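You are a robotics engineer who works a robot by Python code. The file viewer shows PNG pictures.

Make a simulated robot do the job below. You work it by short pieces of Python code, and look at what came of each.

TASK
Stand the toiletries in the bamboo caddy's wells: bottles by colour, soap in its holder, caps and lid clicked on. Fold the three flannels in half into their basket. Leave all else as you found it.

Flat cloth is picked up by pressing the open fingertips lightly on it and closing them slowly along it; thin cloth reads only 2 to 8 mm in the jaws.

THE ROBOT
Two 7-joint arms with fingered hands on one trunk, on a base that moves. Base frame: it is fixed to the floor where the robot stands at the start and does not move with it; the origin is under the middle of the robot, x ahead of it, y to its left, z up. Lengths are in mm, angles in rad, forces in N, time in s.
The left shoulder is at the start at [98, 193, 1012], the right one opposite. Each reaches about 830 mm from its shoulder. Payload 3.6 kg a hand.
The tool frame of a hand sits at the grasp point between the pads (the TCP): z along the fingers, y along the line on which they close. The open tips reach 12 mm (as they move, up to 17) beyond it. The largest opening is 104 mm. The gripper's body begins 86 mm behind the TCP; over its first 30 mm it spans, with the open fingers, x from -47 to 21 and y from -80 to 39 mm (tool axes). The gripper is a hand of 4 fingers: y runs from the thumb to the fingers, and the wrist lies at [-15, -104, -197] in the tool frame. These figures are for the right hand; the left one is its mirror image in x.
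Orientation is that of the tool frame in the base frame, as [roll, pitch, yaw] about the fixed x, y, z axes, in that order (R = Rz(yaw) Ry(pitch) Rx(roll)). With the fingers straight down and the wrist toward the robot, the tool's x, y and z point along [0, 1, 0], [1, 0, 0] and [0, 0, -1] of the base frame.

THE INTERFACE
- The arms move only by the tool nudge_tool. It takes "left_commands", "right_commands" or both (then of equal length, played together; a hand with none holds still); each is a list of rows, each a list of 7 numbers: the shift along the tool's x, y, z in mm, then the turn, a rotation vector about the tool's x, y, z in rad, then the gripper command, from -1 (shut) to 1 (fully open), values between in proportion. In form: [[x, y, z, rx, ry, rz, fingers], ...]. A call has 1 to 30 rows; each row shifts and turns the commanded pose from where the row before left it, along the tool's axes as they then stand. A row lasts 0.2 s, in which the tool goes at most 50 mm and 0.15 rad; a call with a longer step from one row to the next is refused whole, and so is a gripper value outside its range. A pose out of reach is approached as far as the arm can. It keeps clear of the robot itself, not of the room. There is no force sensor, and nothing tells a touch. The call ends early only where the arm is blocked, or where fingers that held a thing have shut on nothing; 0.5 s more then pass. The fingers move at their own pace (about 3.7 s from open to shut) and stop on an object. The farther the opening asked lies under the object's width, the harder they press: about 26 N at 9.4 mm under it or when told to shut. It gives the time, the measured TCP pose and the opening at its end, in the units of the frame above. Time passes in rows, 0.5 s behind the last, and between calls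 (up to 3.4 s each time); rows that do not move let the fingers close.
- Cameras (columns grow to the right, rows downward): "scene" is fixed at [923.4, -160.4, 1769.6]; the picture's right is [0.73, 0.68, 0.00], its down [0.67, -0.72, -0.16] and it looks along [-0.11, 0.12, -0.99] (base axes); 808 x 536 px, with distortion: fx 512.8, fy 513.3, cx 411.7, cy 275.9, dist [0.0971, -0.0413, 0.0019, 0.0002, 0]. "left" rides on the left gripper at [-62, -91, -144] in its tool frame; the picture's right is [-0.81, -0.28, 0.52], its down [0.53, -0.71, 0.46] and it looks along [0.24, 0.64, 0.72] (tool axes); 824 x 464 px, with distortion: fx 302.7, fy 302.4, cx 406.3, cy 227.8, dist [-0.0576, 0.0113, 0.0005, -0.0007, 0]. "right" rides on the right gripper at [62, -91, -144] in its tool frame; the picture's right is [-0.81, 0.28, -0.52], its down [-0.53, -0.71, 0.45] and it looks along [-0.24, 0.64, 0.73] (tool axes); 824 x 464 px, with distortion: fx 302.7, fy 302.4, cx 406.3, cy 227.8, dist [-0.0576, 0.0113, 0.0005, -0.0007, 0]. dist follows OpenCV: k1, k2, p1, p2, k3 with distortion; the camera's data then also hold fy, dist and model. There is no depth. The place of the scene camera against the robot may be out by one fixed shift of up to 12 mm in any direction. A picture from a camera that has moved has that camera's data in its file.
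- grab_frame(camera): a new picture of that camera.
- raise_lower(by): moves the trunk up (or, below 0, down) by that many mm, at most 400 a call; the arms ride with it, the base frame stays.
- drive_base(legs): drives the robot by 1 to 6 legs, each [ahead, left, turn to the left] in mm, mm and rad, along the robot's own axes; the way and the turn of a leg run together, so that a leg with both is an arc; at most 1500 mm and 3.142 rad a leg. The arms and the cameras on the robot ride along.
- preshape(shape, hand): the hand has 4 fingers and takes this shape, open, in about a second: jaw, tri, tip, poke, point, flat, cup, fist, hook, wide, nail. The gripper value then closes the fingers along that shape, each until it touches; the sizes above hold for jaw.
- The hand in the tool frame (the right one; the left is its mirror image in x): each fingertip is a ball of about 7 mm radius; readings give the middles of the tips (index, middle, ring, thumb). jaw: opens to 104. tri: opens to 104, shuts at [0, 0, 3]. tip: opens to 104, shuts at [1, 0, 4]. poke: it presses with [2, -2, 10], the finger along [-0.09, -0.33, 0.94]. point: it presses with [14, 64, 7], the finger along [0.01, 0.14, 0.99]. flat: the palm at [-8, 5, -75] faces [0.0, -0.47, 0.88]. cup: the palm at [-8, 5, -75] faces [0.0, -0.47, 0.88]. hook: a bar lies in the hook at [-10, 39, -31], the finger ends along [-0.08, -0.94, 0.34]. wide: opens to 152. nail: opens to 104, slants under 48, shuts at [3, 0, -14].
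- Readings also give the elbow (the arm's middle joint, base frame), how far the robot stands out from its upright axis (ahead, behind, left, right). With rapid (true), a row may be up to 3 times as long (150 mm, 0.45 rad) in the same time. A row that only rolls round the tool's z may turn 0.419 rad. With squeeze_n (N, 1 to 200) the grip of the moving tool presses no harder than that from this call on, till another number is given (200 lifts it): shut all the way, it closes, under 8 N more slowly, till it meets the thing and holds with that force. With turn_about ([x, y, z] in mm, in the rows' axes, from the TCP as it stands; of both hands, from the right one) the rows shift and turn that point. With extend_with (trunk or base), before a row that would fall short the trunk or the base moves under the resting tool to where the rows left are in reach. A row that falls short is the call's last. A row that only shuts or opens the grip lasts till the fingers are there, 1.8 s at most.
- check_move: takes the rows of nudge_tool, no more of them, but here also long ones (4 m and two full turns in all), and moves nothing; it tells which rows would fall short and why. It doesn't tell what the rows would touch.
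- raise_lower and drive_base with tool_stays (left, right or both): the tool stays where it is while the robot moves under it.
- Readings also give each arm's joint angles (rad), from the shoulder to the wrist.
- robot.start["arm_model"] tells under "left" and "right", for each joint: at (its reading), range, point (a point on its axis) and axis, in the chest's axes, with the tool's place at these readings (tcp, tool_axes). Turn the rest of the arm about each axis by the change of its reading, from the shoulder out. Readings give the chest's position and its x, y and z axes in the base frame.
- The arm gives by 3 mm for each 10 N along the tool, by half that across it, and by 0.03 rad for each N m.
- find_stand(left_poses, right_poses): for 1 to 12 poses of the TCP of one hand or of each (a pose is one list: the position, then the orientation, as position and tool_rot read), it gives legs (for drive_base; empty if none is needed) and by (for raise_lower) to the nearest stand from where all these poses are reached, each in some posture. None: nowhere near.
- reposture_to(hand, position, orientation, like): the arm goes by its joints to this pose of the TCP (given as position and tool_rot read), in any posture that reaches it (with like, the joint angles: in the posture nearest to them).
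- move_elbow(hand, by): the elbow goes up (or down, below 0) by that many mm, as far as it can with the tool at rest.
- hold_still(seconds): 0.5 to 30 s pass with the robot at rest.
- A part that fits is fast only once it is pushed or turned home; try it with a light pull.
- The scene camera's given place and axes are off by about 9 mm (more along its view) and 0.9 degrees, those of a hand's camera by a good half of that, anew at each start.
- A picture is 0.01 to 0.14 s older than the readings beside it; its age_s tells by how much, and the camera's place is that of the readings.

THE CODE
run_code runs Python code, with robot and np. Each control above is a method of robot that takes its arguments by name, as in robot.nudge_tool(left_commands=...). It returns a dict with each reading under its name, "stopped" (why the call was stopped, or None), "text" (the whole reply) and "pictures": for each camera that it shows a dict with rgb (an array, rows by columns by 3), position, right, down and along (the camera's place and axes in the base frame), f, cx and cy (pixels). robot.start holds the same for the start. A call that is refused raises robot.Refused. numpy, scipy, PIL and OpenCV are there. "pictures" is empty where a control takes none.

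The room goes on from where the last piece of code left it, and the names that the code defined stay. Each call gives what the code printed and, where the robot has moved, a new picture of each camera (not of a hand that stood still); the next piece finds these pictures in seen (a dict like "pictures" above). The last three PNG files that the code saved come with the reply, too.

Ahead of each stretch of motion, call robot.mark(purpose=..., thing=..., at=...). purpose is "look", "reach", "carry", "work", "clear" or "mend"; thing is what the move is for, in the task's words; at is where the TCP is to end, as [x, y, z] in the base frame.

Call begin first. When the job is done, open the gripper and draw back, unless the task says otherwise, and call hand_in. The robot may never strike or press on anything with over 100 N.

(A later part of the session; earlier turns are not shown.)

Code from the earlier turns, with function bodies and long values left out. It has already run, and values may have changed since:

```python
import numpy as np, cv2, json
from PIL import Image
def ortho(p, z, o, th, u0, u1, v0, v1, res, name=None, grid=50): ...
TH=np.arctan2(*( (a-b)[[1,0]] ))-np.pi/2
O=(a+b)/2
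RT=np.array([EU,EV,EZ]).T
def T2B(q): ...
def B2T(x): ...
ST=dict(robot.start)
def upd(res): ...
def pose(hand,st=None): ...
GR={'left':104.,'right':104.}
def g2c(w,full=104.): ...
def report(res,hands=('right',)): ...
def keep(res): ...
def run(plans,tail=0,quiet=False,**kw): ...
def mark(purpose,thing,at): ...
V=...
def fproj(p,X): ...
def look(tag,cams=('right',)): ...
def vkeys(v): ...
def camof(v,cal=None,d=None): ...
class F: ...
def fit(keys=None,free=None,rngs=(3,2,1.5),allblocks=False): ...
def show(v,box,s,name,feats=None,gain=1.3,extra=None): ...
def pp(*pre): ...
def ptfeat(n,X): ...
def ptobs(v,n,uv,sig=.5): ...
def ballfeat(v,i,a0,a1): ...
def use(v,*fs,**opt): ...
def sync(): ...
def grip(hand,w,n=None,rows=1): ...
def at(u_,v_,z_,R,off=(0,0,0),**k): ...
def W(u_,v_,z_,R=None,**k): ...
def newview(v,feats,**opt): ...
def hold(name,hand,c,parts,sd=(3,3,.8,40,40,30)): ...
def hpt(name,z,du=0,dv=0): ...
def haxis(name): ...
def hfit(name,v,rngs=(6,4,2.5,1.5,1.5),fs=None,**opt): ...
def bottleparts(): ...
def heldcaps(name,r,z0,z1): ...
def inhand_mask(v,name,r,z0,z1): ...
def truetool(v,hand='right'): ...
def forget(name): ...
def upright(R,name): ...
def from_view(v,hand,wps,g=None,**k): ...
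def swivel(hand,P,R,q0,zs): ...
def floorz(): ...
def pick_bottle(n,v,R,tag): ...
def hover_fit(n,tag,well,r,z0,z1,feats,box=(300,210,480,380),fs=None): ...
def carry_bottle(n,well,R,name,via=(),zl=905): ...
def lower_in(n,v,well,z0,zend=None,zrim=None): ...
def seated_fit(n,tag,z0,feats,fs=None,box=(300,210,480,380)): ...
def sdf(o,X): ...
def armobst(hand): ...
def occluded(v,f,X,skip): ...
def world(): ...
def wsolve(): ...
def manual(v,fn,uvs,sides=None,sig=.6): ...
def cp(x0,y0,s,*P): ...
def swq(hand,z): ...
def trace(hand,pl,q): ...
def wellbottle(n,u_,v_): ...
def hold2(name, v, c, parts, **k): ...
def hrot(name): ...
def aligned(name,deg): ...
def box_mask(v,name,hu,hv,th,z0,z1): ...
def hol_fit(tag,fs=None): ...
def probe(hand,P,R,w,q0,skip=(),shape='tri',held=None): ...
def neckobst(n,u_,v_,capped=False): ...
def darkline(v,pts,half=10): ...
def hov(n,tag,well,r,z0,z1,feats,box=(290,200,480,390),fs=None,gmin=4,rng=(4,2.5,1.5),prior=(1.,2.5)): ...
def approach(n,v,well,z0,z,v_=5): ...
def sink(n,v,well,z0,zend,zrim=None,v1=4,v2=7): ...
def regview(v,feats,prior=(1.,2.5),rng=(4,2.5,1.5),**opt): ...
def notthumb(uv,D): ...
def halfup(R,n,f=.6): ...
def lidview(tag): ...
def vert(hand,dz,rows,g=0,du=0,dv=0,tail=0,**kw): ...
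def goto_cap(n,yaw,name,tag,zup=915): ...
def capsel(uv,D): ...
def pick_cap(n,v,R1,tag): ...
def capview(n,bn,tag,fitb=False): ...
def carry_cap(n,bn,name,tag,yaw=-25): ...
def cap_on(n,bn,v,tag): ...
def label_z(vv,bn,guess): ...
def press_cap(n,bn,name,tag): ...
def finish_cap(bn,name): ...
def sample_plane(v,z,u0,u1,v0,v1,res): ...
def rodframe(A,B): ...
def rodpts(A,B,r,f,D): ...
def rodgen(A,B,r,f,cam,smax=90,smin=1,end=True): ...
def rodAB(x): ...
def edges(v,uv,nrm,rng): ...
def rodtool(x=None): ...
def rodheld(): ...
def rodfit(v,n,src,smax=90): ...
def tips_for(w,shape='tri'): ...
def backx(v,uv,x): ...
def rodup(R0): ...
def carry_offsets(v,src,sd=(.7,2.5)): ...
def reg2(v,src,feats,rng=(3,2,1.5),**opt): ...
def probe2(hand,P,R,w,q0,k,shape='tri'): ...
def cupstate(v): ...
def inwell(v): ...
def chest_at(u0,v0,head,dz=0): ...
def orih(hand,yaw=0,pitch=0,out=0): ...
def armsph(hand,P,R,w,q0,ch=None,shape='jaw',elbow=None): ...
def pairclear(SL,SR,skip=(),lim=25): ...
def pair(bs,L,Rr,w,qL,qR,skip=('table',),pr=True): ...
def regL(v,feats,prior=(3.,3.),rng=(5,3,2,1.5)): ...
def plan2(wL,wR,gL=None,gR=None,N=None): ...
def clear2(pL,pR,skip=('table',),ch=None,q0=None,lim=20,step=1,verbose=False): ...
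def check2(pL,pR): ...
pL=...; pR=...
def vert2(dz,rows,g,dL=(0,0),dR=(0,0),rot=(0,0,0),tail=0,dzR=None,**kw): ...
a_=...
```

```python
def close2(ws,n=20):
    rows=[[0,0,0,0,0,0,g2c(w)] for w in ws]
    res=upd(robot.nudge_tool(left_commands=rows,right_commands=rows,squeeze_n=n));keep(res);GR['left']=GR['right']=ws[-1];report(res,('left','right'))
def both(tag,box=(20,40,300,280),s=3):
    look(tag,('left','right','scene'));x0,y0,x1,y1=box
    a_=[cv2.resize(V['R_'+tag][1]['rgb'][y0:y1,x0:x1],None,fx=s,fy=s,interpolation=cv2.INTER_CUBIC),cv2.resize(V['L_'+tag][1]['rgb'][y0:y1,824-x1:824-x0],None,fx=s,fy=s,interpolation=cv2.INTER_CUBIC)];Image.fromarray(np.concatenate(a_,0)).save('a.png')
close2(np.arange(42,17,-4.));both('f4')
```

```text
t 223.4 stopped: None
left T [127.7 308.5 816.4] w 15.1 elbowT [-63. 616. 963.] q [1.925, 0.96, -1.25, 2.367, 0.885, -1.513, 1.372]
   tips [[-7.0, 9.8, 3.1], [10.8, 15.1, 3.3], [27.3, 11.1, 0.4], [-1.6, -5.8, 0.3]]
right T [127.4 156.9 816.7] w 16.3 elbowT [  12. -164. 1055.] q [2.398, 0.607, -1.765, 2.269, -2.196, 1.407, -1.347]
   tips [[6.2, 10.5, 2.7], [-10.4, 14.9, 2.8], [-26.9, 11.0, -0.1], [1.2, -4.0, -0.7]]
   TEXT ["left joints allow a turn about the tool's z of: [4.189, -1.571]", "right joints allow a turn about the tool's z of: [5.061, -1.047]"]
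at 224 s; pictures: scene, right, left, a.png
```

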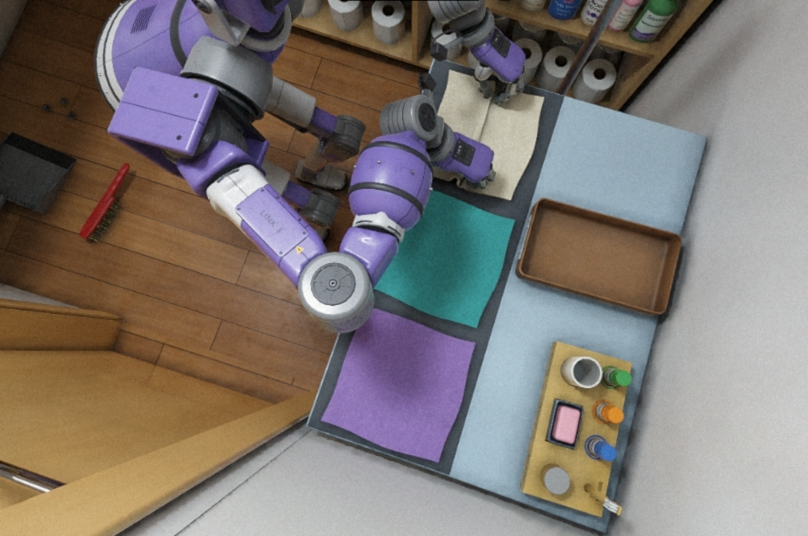

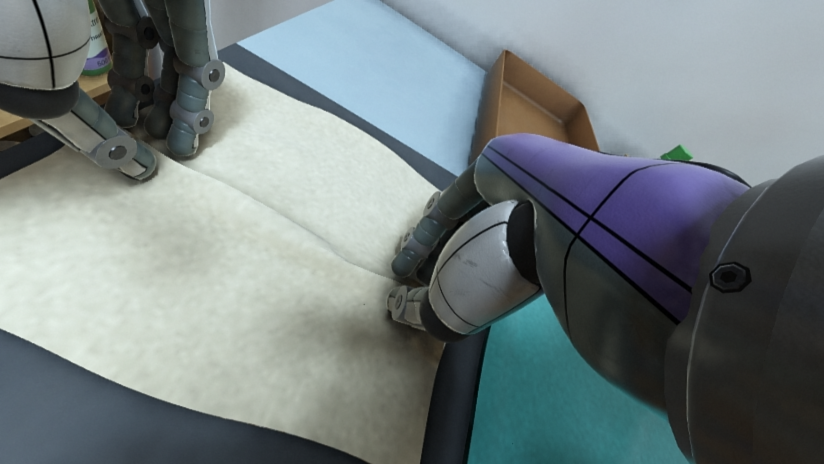

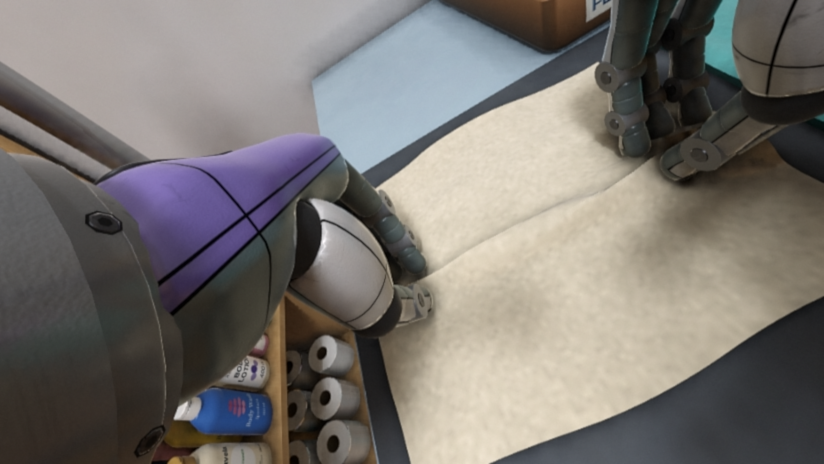

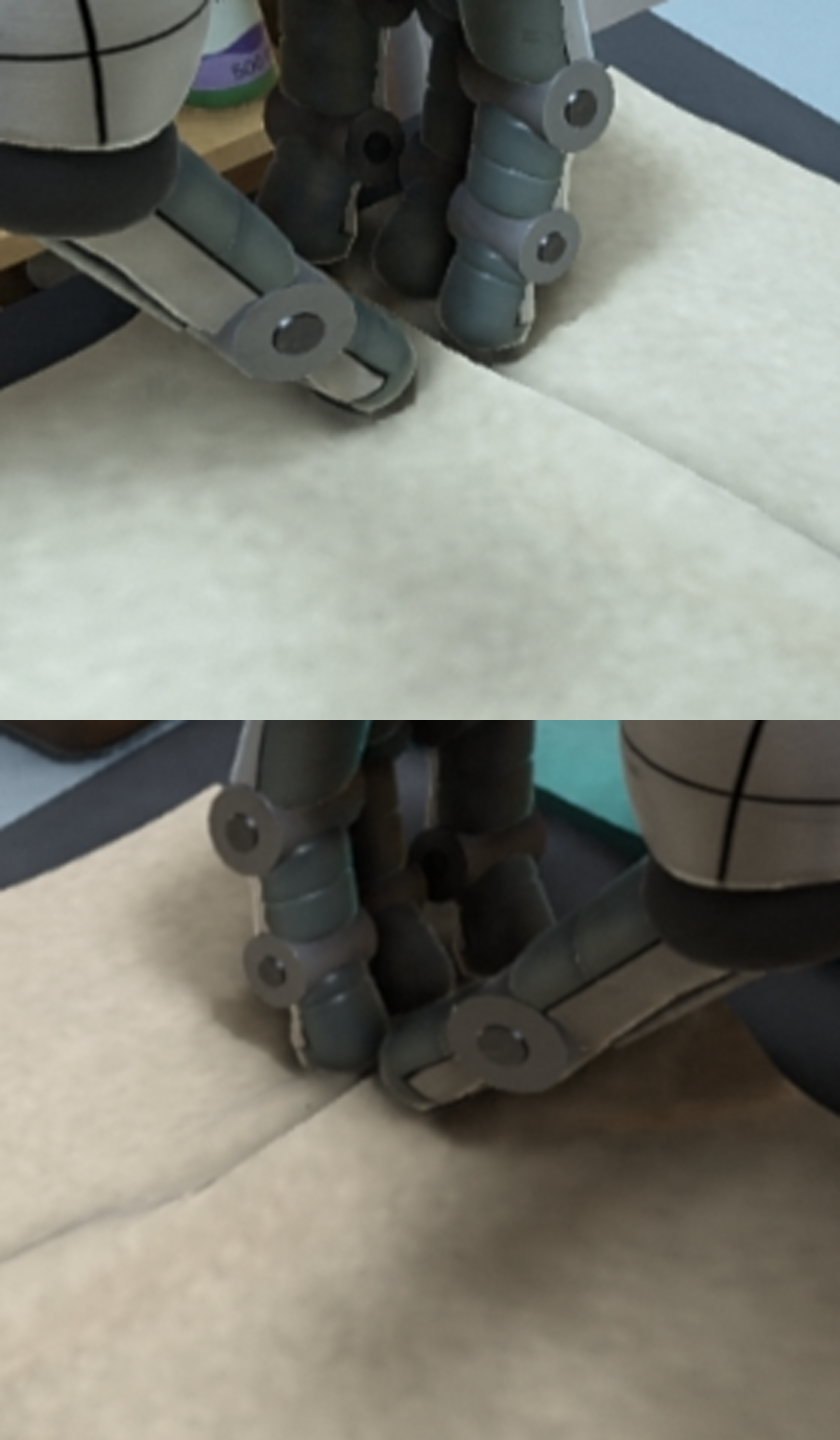

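```python
for v in('R_f4','L_f4','S_f4'): vkeys(v)
ims=[ortho(camof(v),808,O,TH,-10,270,90,370,.56,None,grid=50) for v in('S_f4','R_f4','L_f4')]
Image.fromarray(np.concatenate(ims,1)).save('a.png')
show('R_f4',(120,110,440,330),4,'b.png',gain=1.0);show('L_f4',(390,110,710,330),4,'c.png',gain=1.2)
print(ST['left_fingertips'],ST['left_grip_width'])
```

```text
[[-7.0, 9.8, 3.1], [10.8, 15.1, 3.3], [27.3, 11.1, 0.4], [-1.6, -5.8, 0.3]] 15.1
at 224 s; pictures: a.png, b.png, c.png
```

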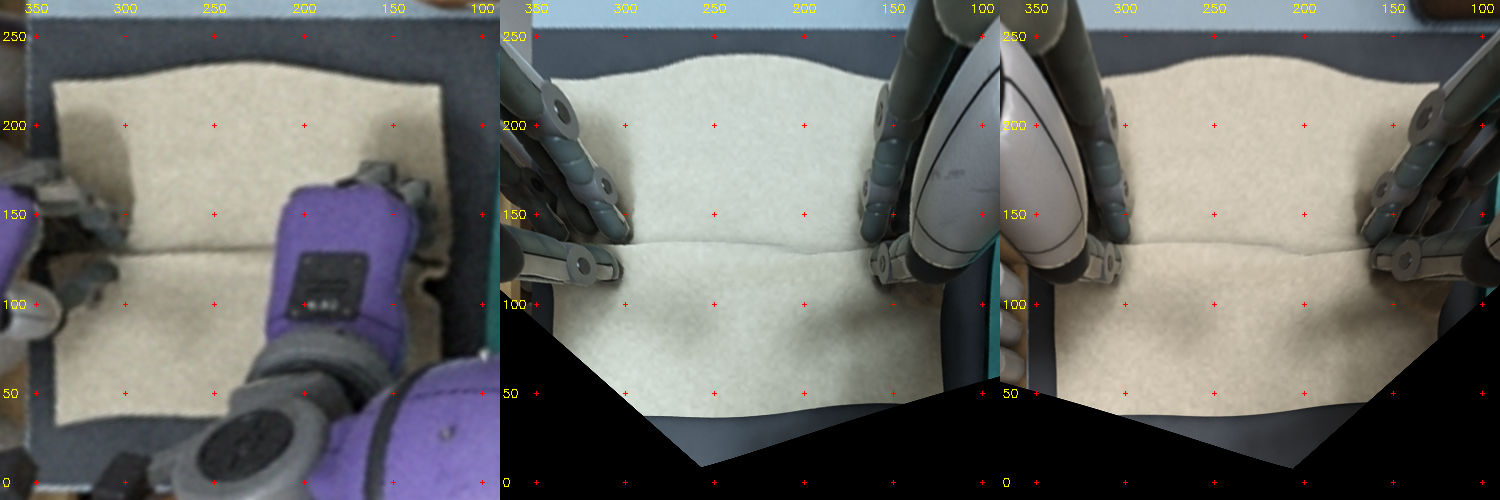

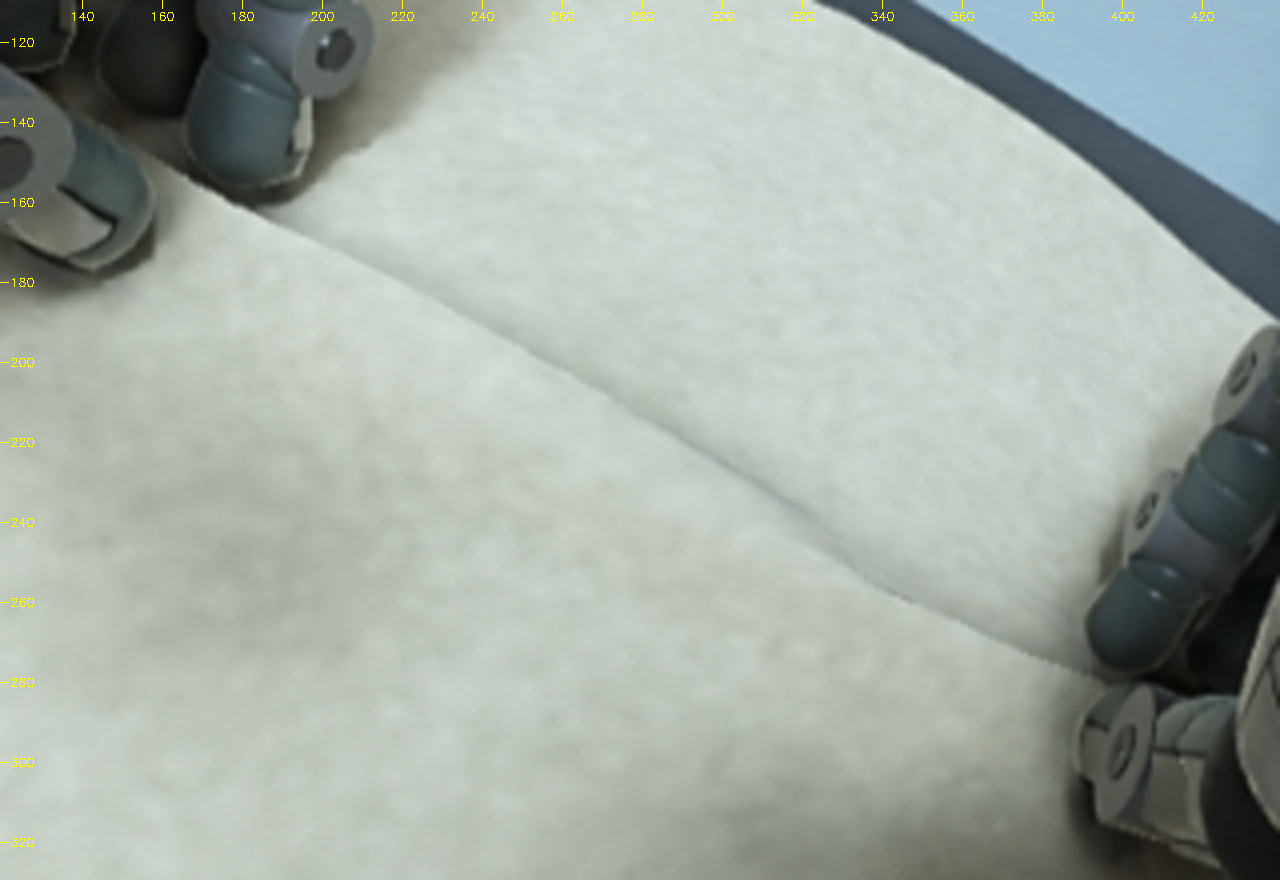

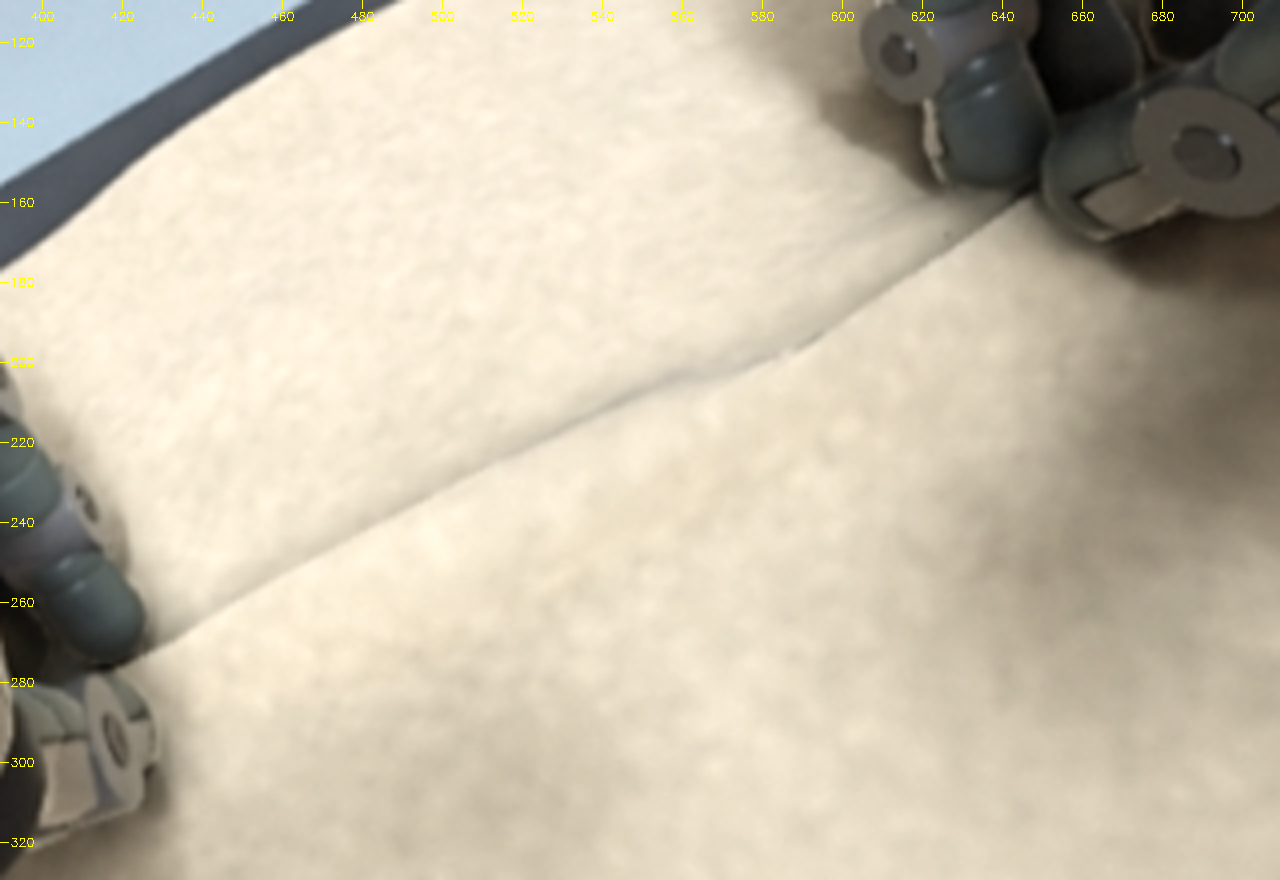

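```python
close2([12,6,0,0]);both('f5')
Image.open('a.png').save('b.png')
```

```text
t 225.6 stopped: None
left T [127.4 308.4 816.8] w 6.6 elbowT [-63. 616. 963.] q [1.925, 0.96, -1.25, 2.367, 0.887, -1.511, 1.372]
   tips [[-5.6, 10.3, 4.4], [10.7, 11.0, 2.8], [26.9, 6.0, -1.0], [-0.8, -4.4, 0.2]]
right T [127.3 157.2 817.1] w 7.3 elbowT [  12. -164. 1055.] q [2.4, 0.607, -1.765, 2.267, -2.194, 1.407, -1.347]
   tips [[6.0, 8.6, 2.9], [-10.6, 12.7, 2.1], [-27.0, 7.1, 0.2], [1.1, -2.2, -0.4]]
   TEXT ["left joints allow a turn about the tool's z of: [4.189, -1.571]", "right joints allow a turn about the tool's z of: [5.061, -1.047]"]
at 226 s; pictures: scene, right, left, a.png, b.png
```

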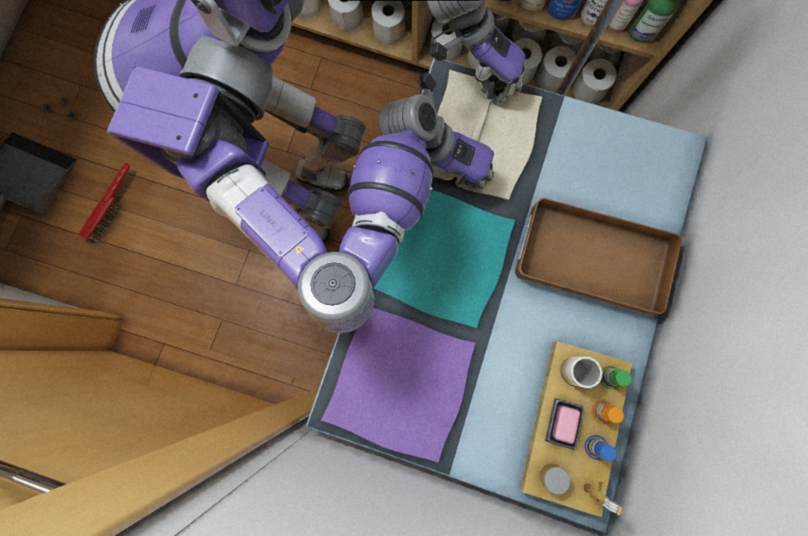

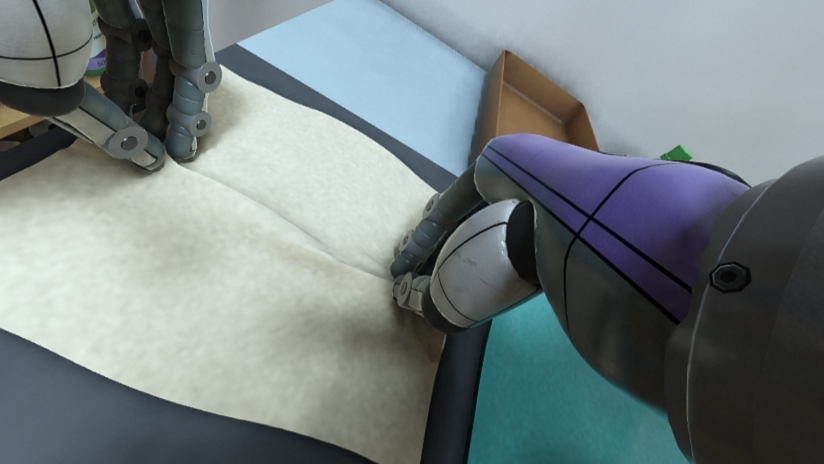

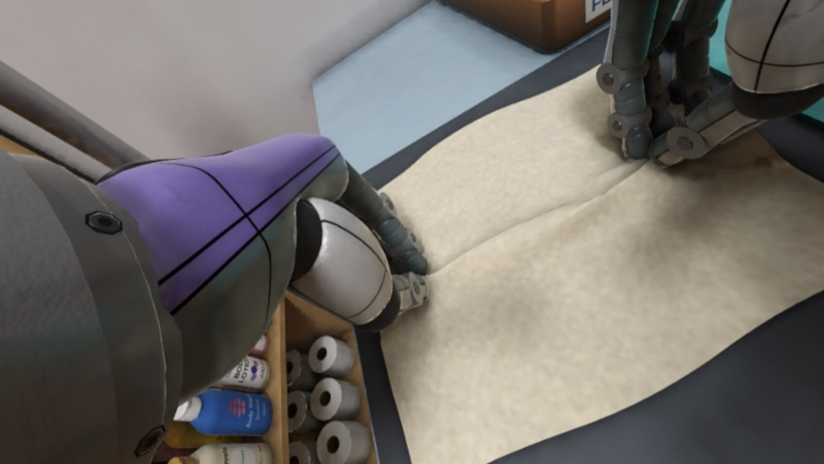

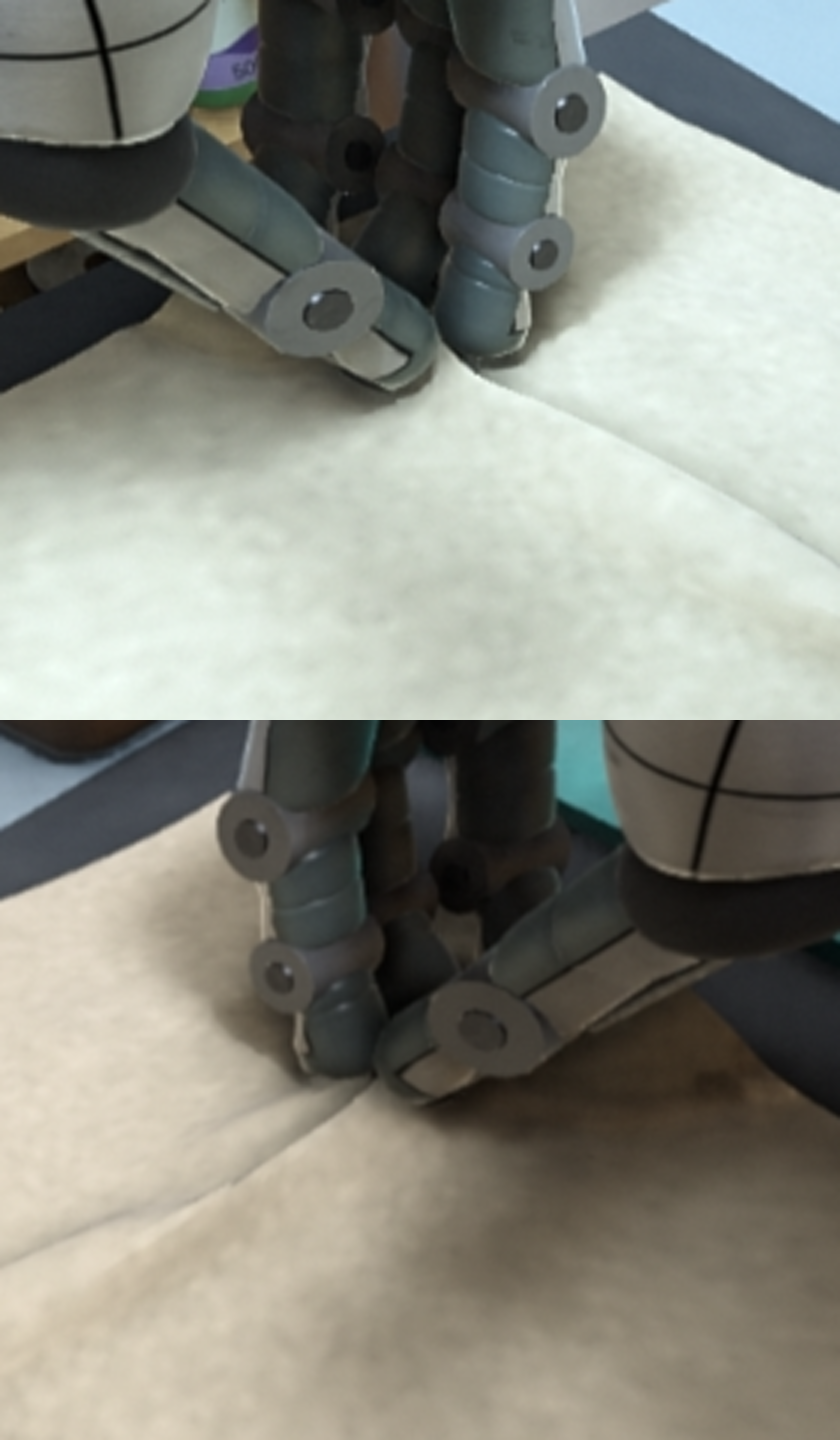

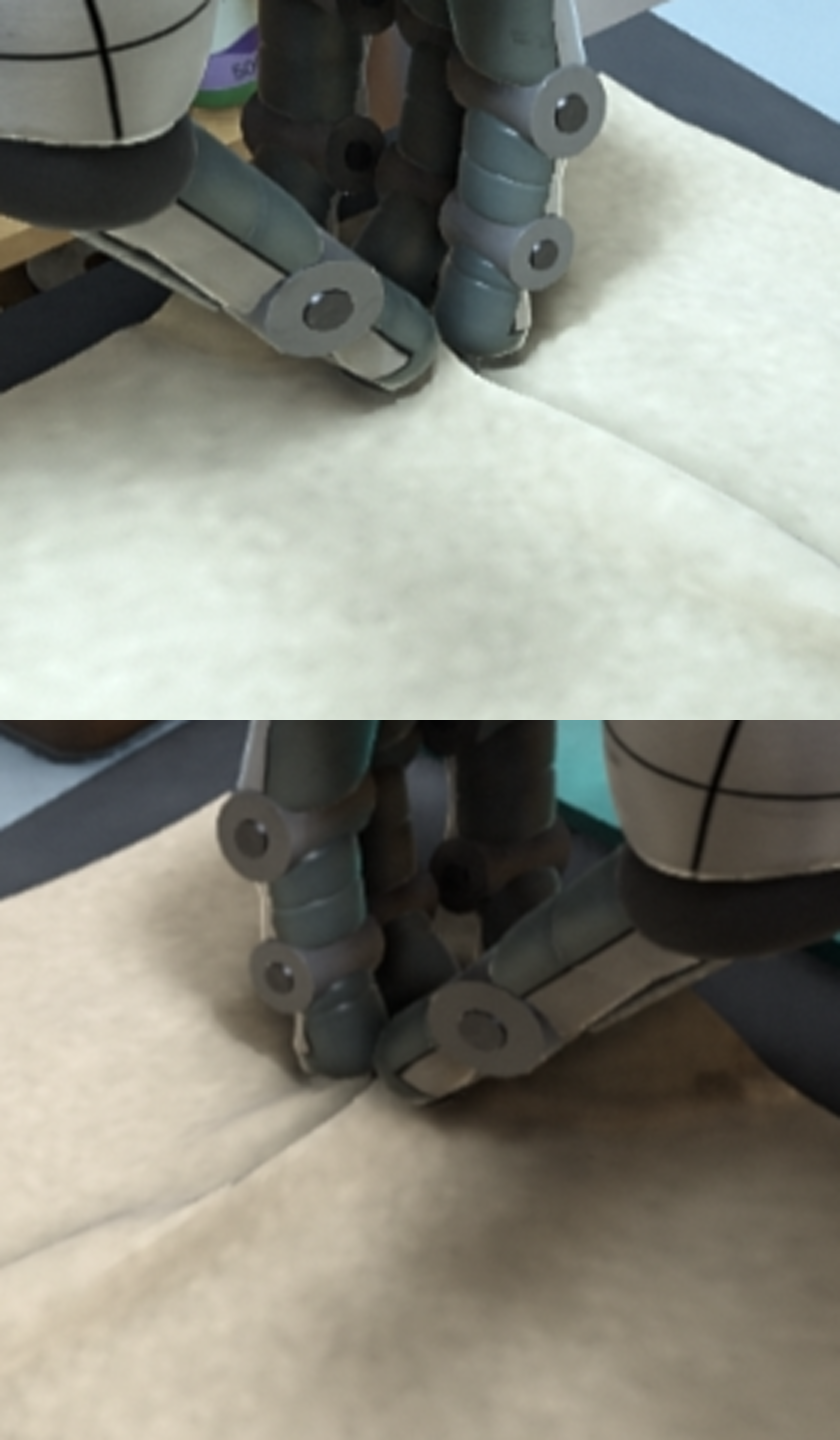

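```python
mark('work','cream flannel: lift by its middle line so it folds',T2B([127,232,950]))
vert2(45,8,0);both('f6',box=(0,40,460,400),s=2)
```

```text
left asked 45 went [-1.   0.6 31.2] TCP [126.4 309.  848. ] tips z [844.2 844.  844.4 846.5] w 0.0 stopped in row 6 (right hand): the held thing left the tool; the commanded pose is now the measured one
right asked 45 went [-0.4 -0.2 30.8] TCP [126.9 156.9 847.9] tips z [843.4 844.  845.  845.8] w 0.0 stopped in row 6 (right hand): the held thing left the tool; the commanded pose is now the measured one
at 227 s; pictures: scene, right, left, a.png
```

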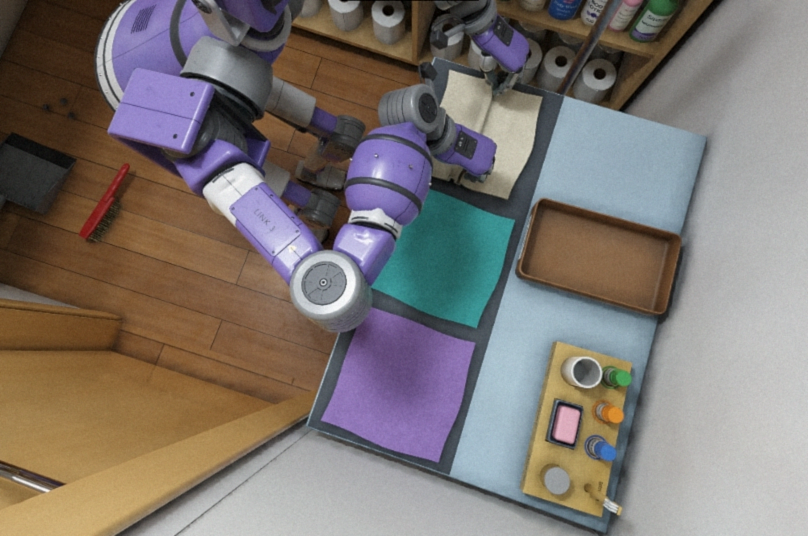

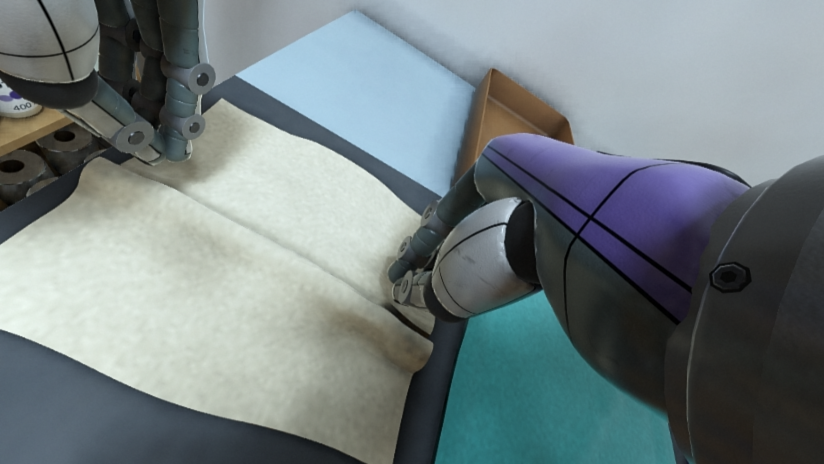

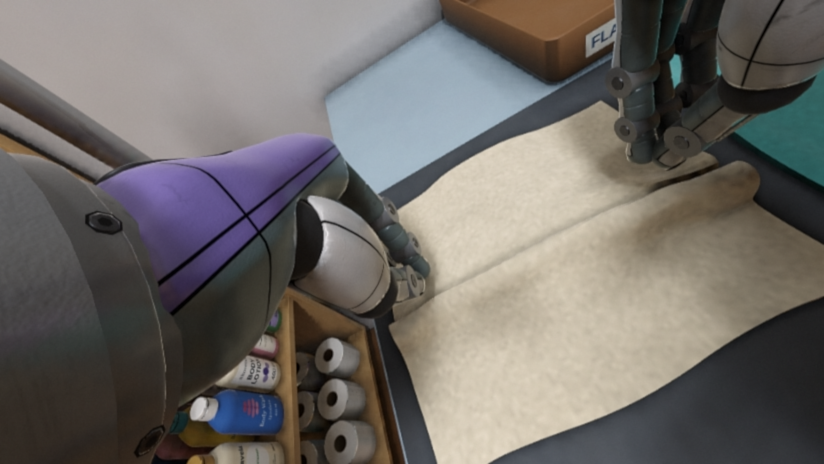

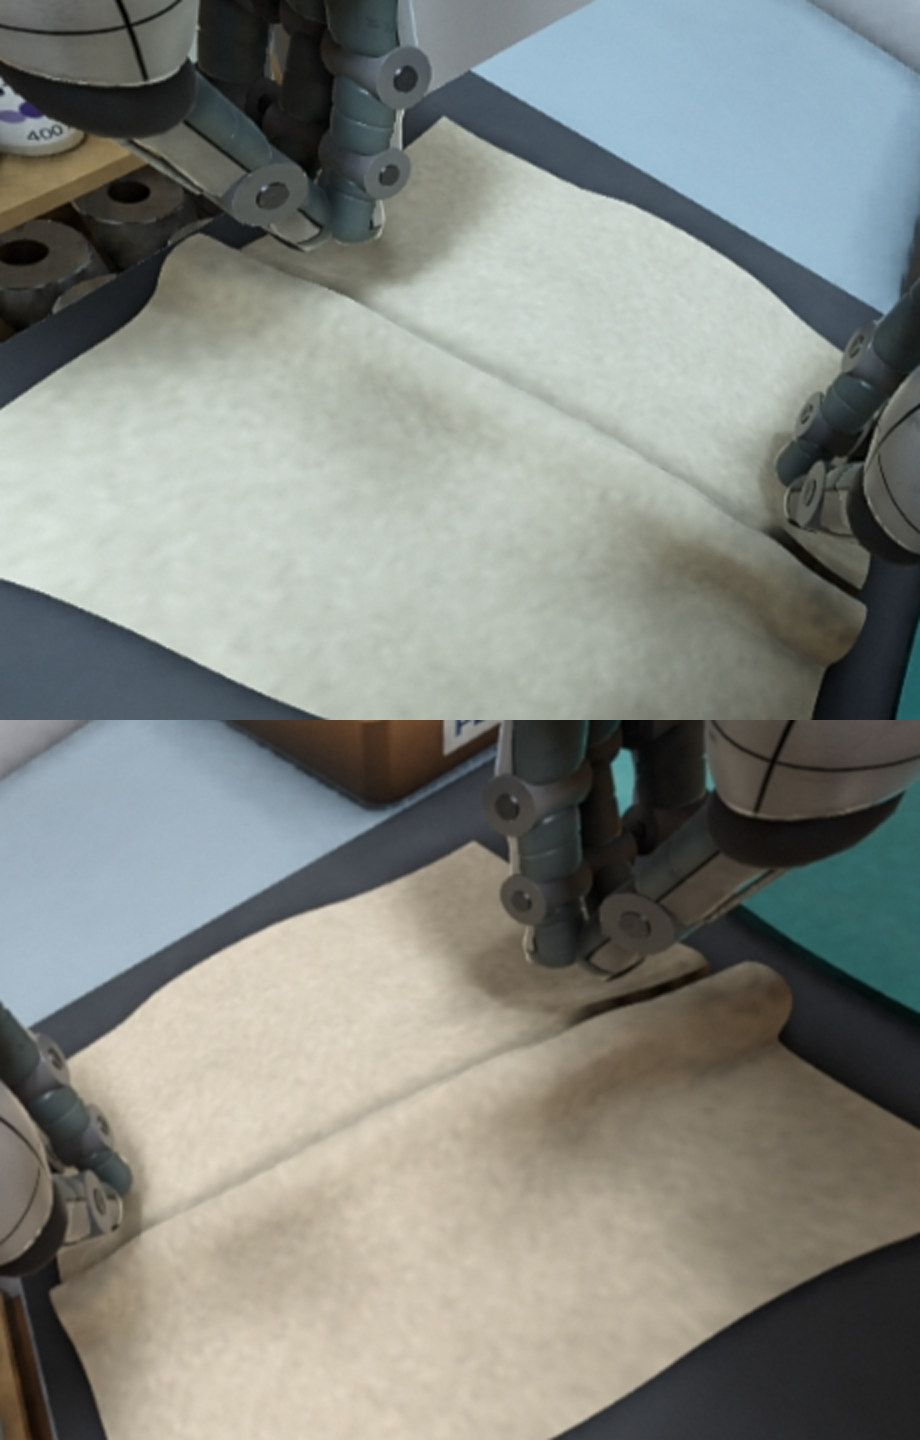

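```python
for v in('R_f6','L_f6','S_f6'): vkeys(v)
ims=[ortho(camof(v),z,O,TH,10,250,90,370,.45,None,grid=50) for z in(806,) for v in('S_f6','R_f6')]
ims2=[ortho(camof(v),z,O,TH,10,250,90,370,.45,None,grid=50) for z in(825,) for v in('R_f6','L_f6')]
Image.fromarray(np.concatenate([np.concatenate(ims,1),np.concatenate(ims2,1)],0)).save('a.png')
# the two ends of the ridge, projected on the planes of the side edges
def side(v,vv_,u0=60,u1=190,z0=795,z1=850,res=7):
    cam=camof(v);Ug,Zg=np.meshgrid(np.arange(u0,u1,1/res),np.arange(z1,z0,-1/res));X=np.stack([Ug.ravel(),np.full(Ug.size,vv_),Zg.ravel()],1)
    uv=fproj(cam,T2B(X)).astype(np.float32).reshape(*Ug.shape,2);im=cv2.remap(V[v][1]['rgb'],uv[...,0],uv[...,1],cv2.INTER_CUBIC).copy()
    for u_ in range(u0,u1,10):
        for z in range(800,z1,10): cv2.circle(im,(int((u_-u0)*res),int((z1-z)*res)),2,(255,0,0),-1)
        cv2.putText(im,str(u_),(int((u_-u0)*res),12),0,.4,(255,0,0),1)
    for z in range(800,z1,10): cv2.putText(im,str(z),(0,int((z1-z)*res)-3),0,.4,(255,0,0),1)
    return im
Image.fromarray(np.concatenate([side('R_f6',340),side('L_f6',121),side('S_f6',121)],0)).save('b.png')
```

```text
at 227 s; pictures: a.png, b.png
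```

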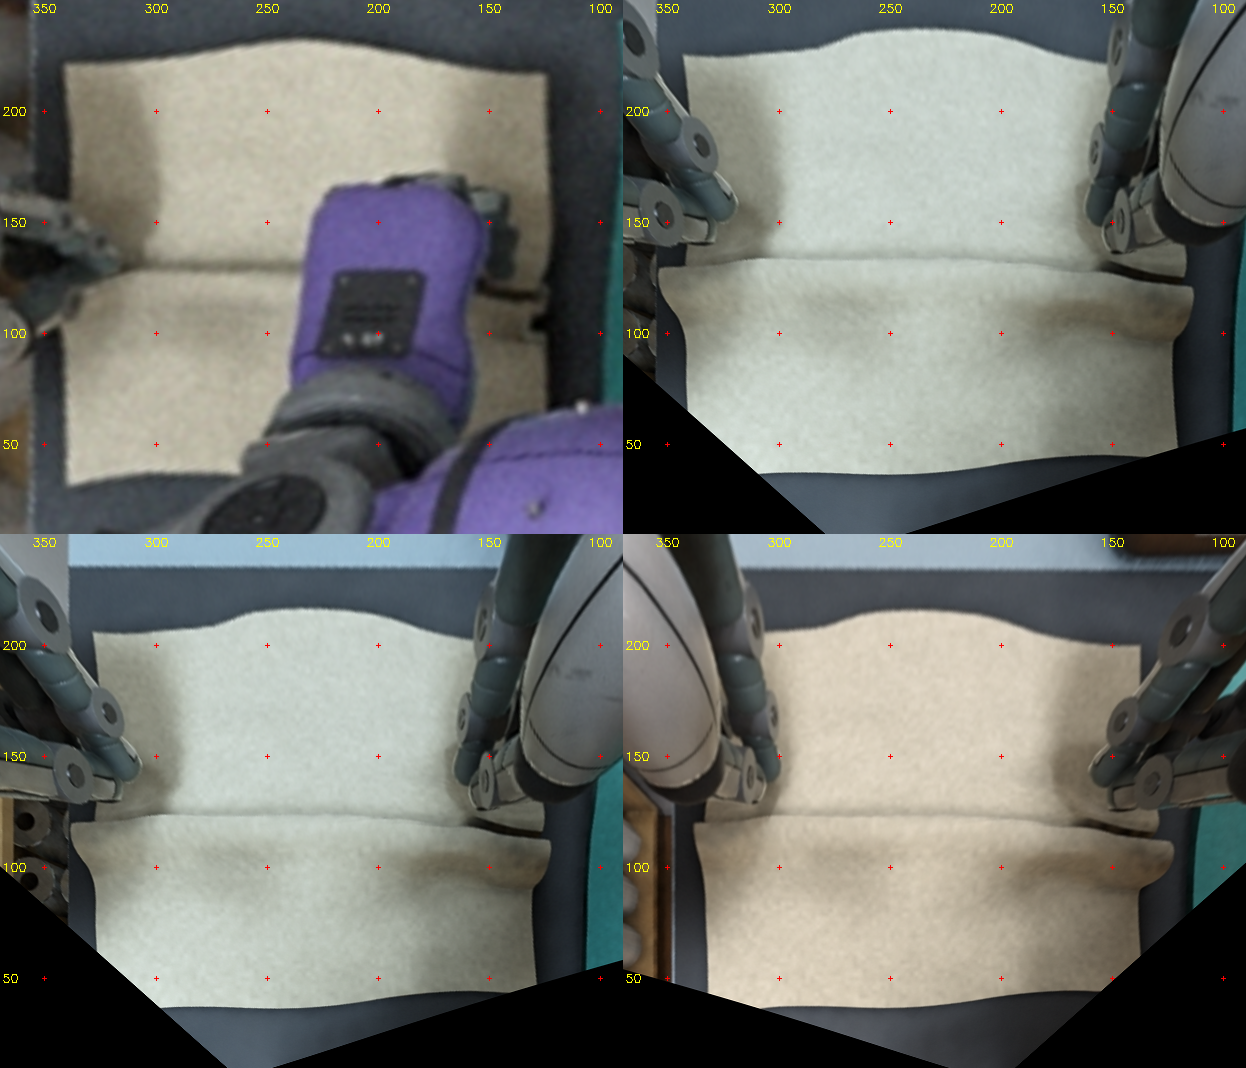

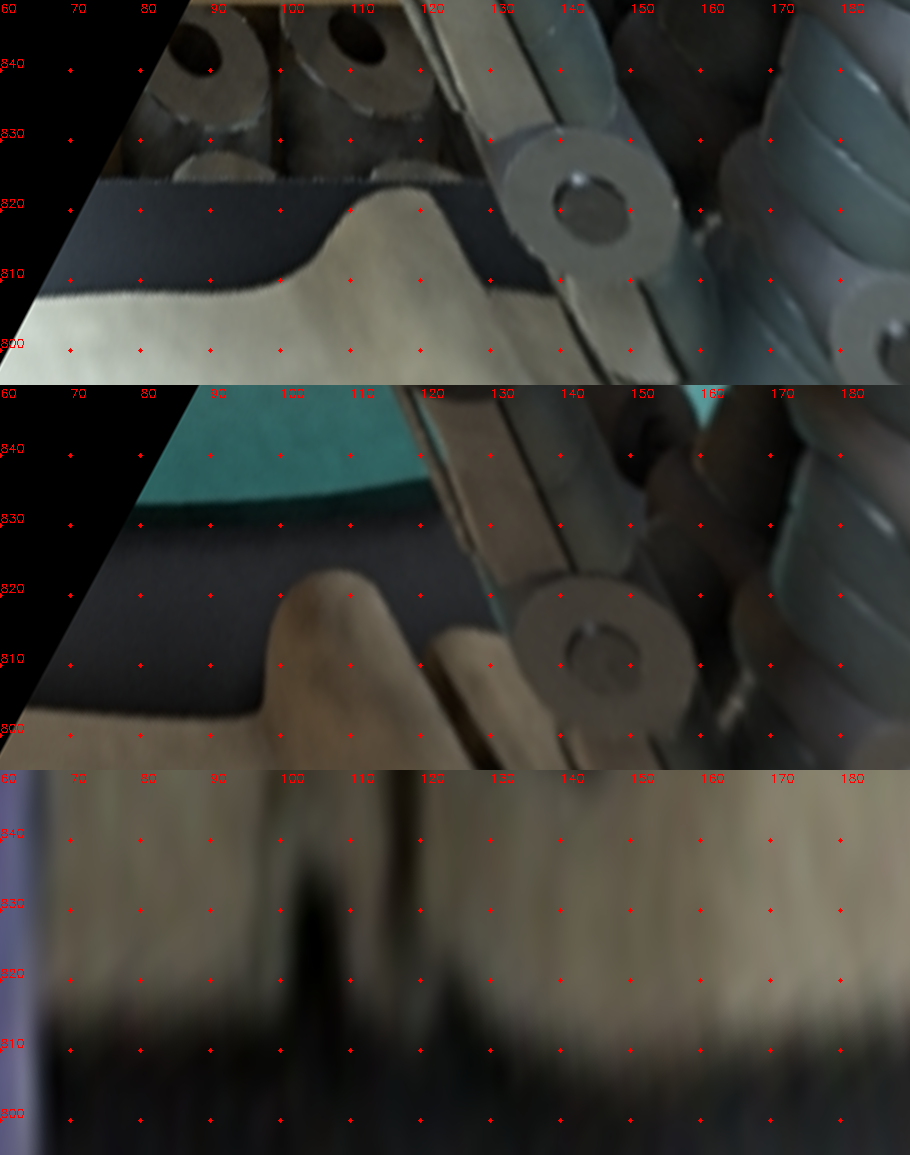

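```python
mark('mend','cream flannel: pinch it deeper',T2B([128,157,817]))
cL=B2T(pose('left')[0]);cR=B2T(pose('right')[0]);RL1=orih('left',0,.7,6);RR1=orih('right',0,.7,6)
pL,pR=plan2([W(128,308.3,836,RL1,v=1.3,b=1),W(128,308.3,819,RL1,v=6)],[W(130,157,836,RR1,v=1.3,b=1),W(130,157,819,RR1,v=6)],66,66)
print(len(pL[0])-1)
run({'left':pL,'right':pR},squeeze_n=200,quiet=True);print(ST['left_grip_width'],ST['right_grip_width'],B2T(pose('left')[0]),B2T(pose('right')[0]))
vert2(-4.2,2,66)
close2(np.arange(62,25,-4.));both('f7',box=(0,40,460,400),s=2)
```

```text
13
66.8 65.3 [127.24 308.61 819.1 ] [130.13 157.07 819.5 ]
left asked -4.2 went [-0.3 -0.1 -2.4] TCP [127.  308.5 816.7] tips z [813.7 811.9 814.3 813.8] w 67.0 None
right asked -4.2 went [ 0.1  0.  -2.8] TCP [130.3 157.1 816.7] tips z [814.  812.7 813.3 813.2] w 65.3 None
t 236.3 stopped: None
left T [127.4 308.3 816.8] w 24.7 elbowT [-64. 615. 959.] q [1.908, 0.958, -1.23, 2.37, 0.878, -1.52, 1.367]
   tips [[-5.8, 20.5, 4.1], [10.7, 20.5, 4.2], [27.2, 20.4, -0.3], [-0.1, -20.0, 3.4]]
right T [130.6 157.1 816.1] w 22.8 elbowT [  13. -164. 1052.] q [2.386, 0.607, -1.754, 2.257, -2.199, 1.408, -1.361]
   tips [[5.7, 14.4, 2.5], [-11.4, 19.9, 3.3], [-27.1, 16.2, 0.3], [1.2, -8.9, 0.2]]
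   TEXT ["left joints allow a turn about the tool's z of: [4.189, -1.571]", "right joints allow a turn about the tool's z of: [5.061, -1.047]"]
at 237 s; pictures: scene, right, left, a.png
```

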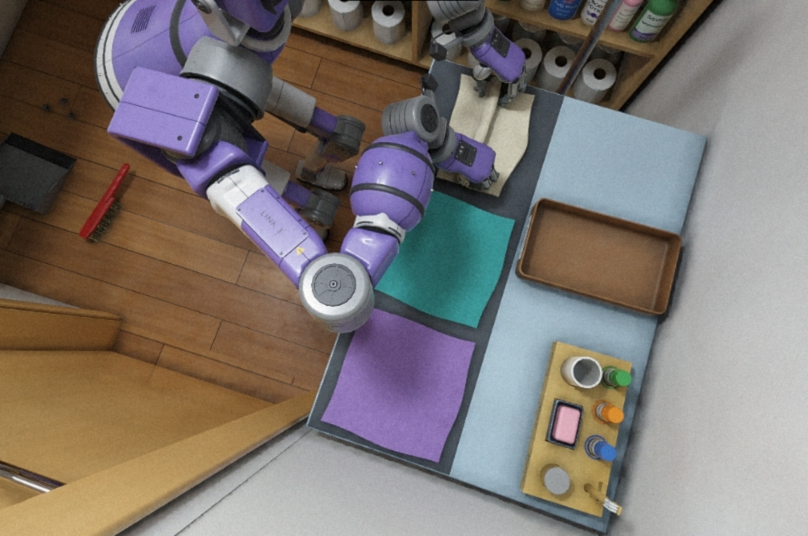

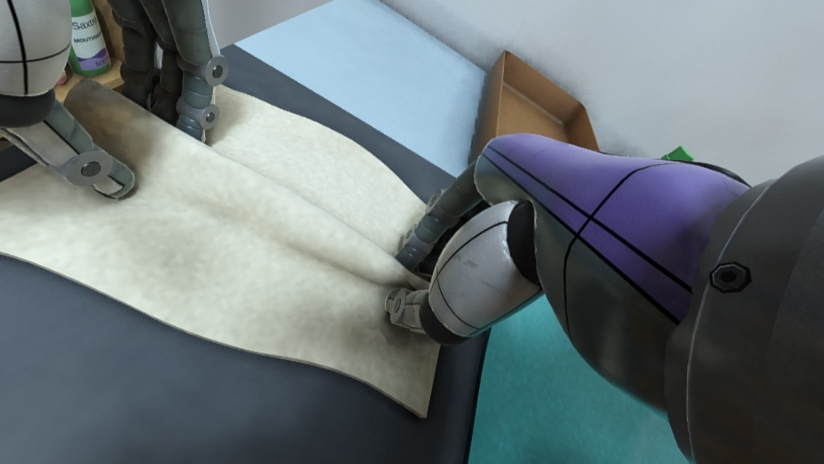

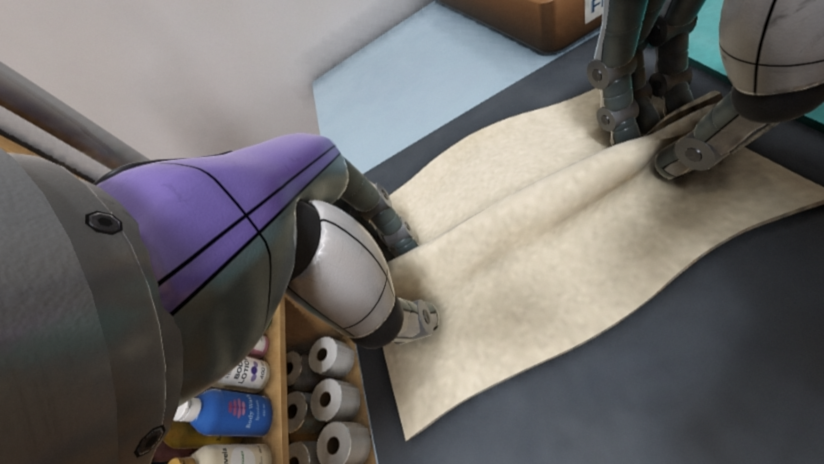

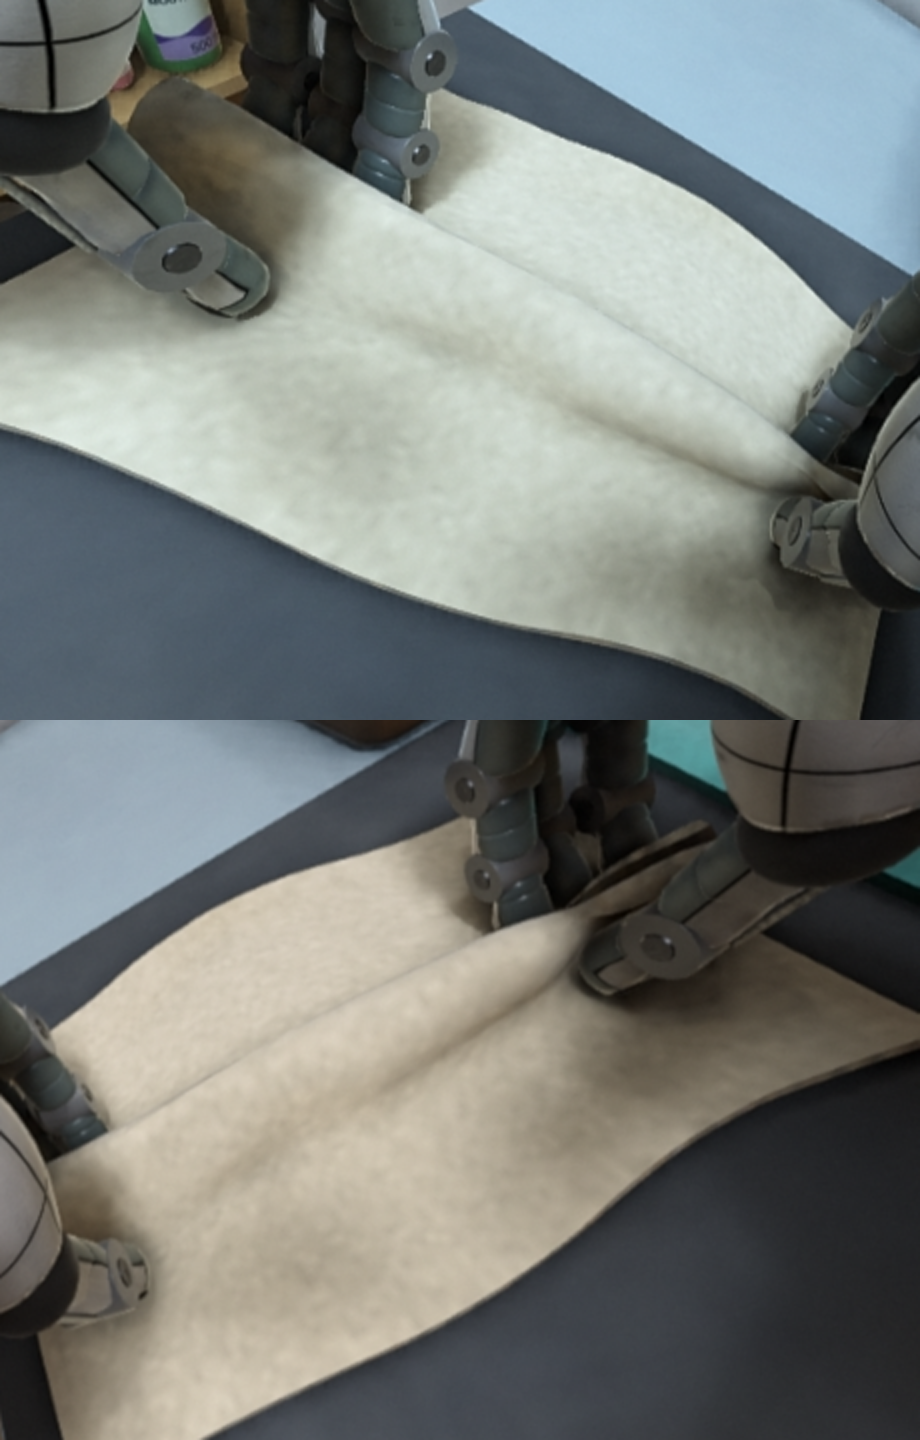

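```python
close2([21,17,13,8,0,0]);both('f8',box=(0,40,460,400),s=2);Image.open('a.png').save('b.png')
mark('work','cream flannel: lift by its middle line so it folds',T2B([128,232,930]))
vert2(36,8,0);both('f9',box=(0,40,460,400),s=2)
```

```text
t 238.7 stopped: None
left T [127.2 308.1 816.2] w 10.0 elbowT [-64. 615. 959.] q [1.906, 0.958, -1.232, 2.374, 0.871, -1.52, 1.368]
   tips [[-7.3, 11.8, 3.8], [11.2, 11.8, 3.5], [28.1, 8.0, 1.3], [-2.7, -5.0, 0.0]]
right T [130.6 156.9 816. ] w 12.8 elbowT [  13. -164. 1052.] q [2.386, 0.607, -1.754, 2.257, -2.197, 1.408, -1.361]
   tips [[5.9, 13.2, 2.4], [-9.7, 13.6, 3.0], [-28.2, 10.7, -0.2], [1.6, -5.8, 0.8]]
   TEXT ["left joints allow a turn about the tool's z of: [4.189, -1.571]", "right joints allow a turn about the tool's z of: [5.061, -1.047]"]
left asked 36 went [-0.   0.4 34.7] TCP [127.2 308.5 850.9] tips z [848.  846.4 848.2 849.8] w 7.1 None
right asked 36 went [-1.4  0.6 35. ] TCP [129.3 157.6 851. ] tips z [849.4 847.  847.6 849.5] w 10.2 None
at 241 s; pictures: scene, right, left, b.png, a.png
```

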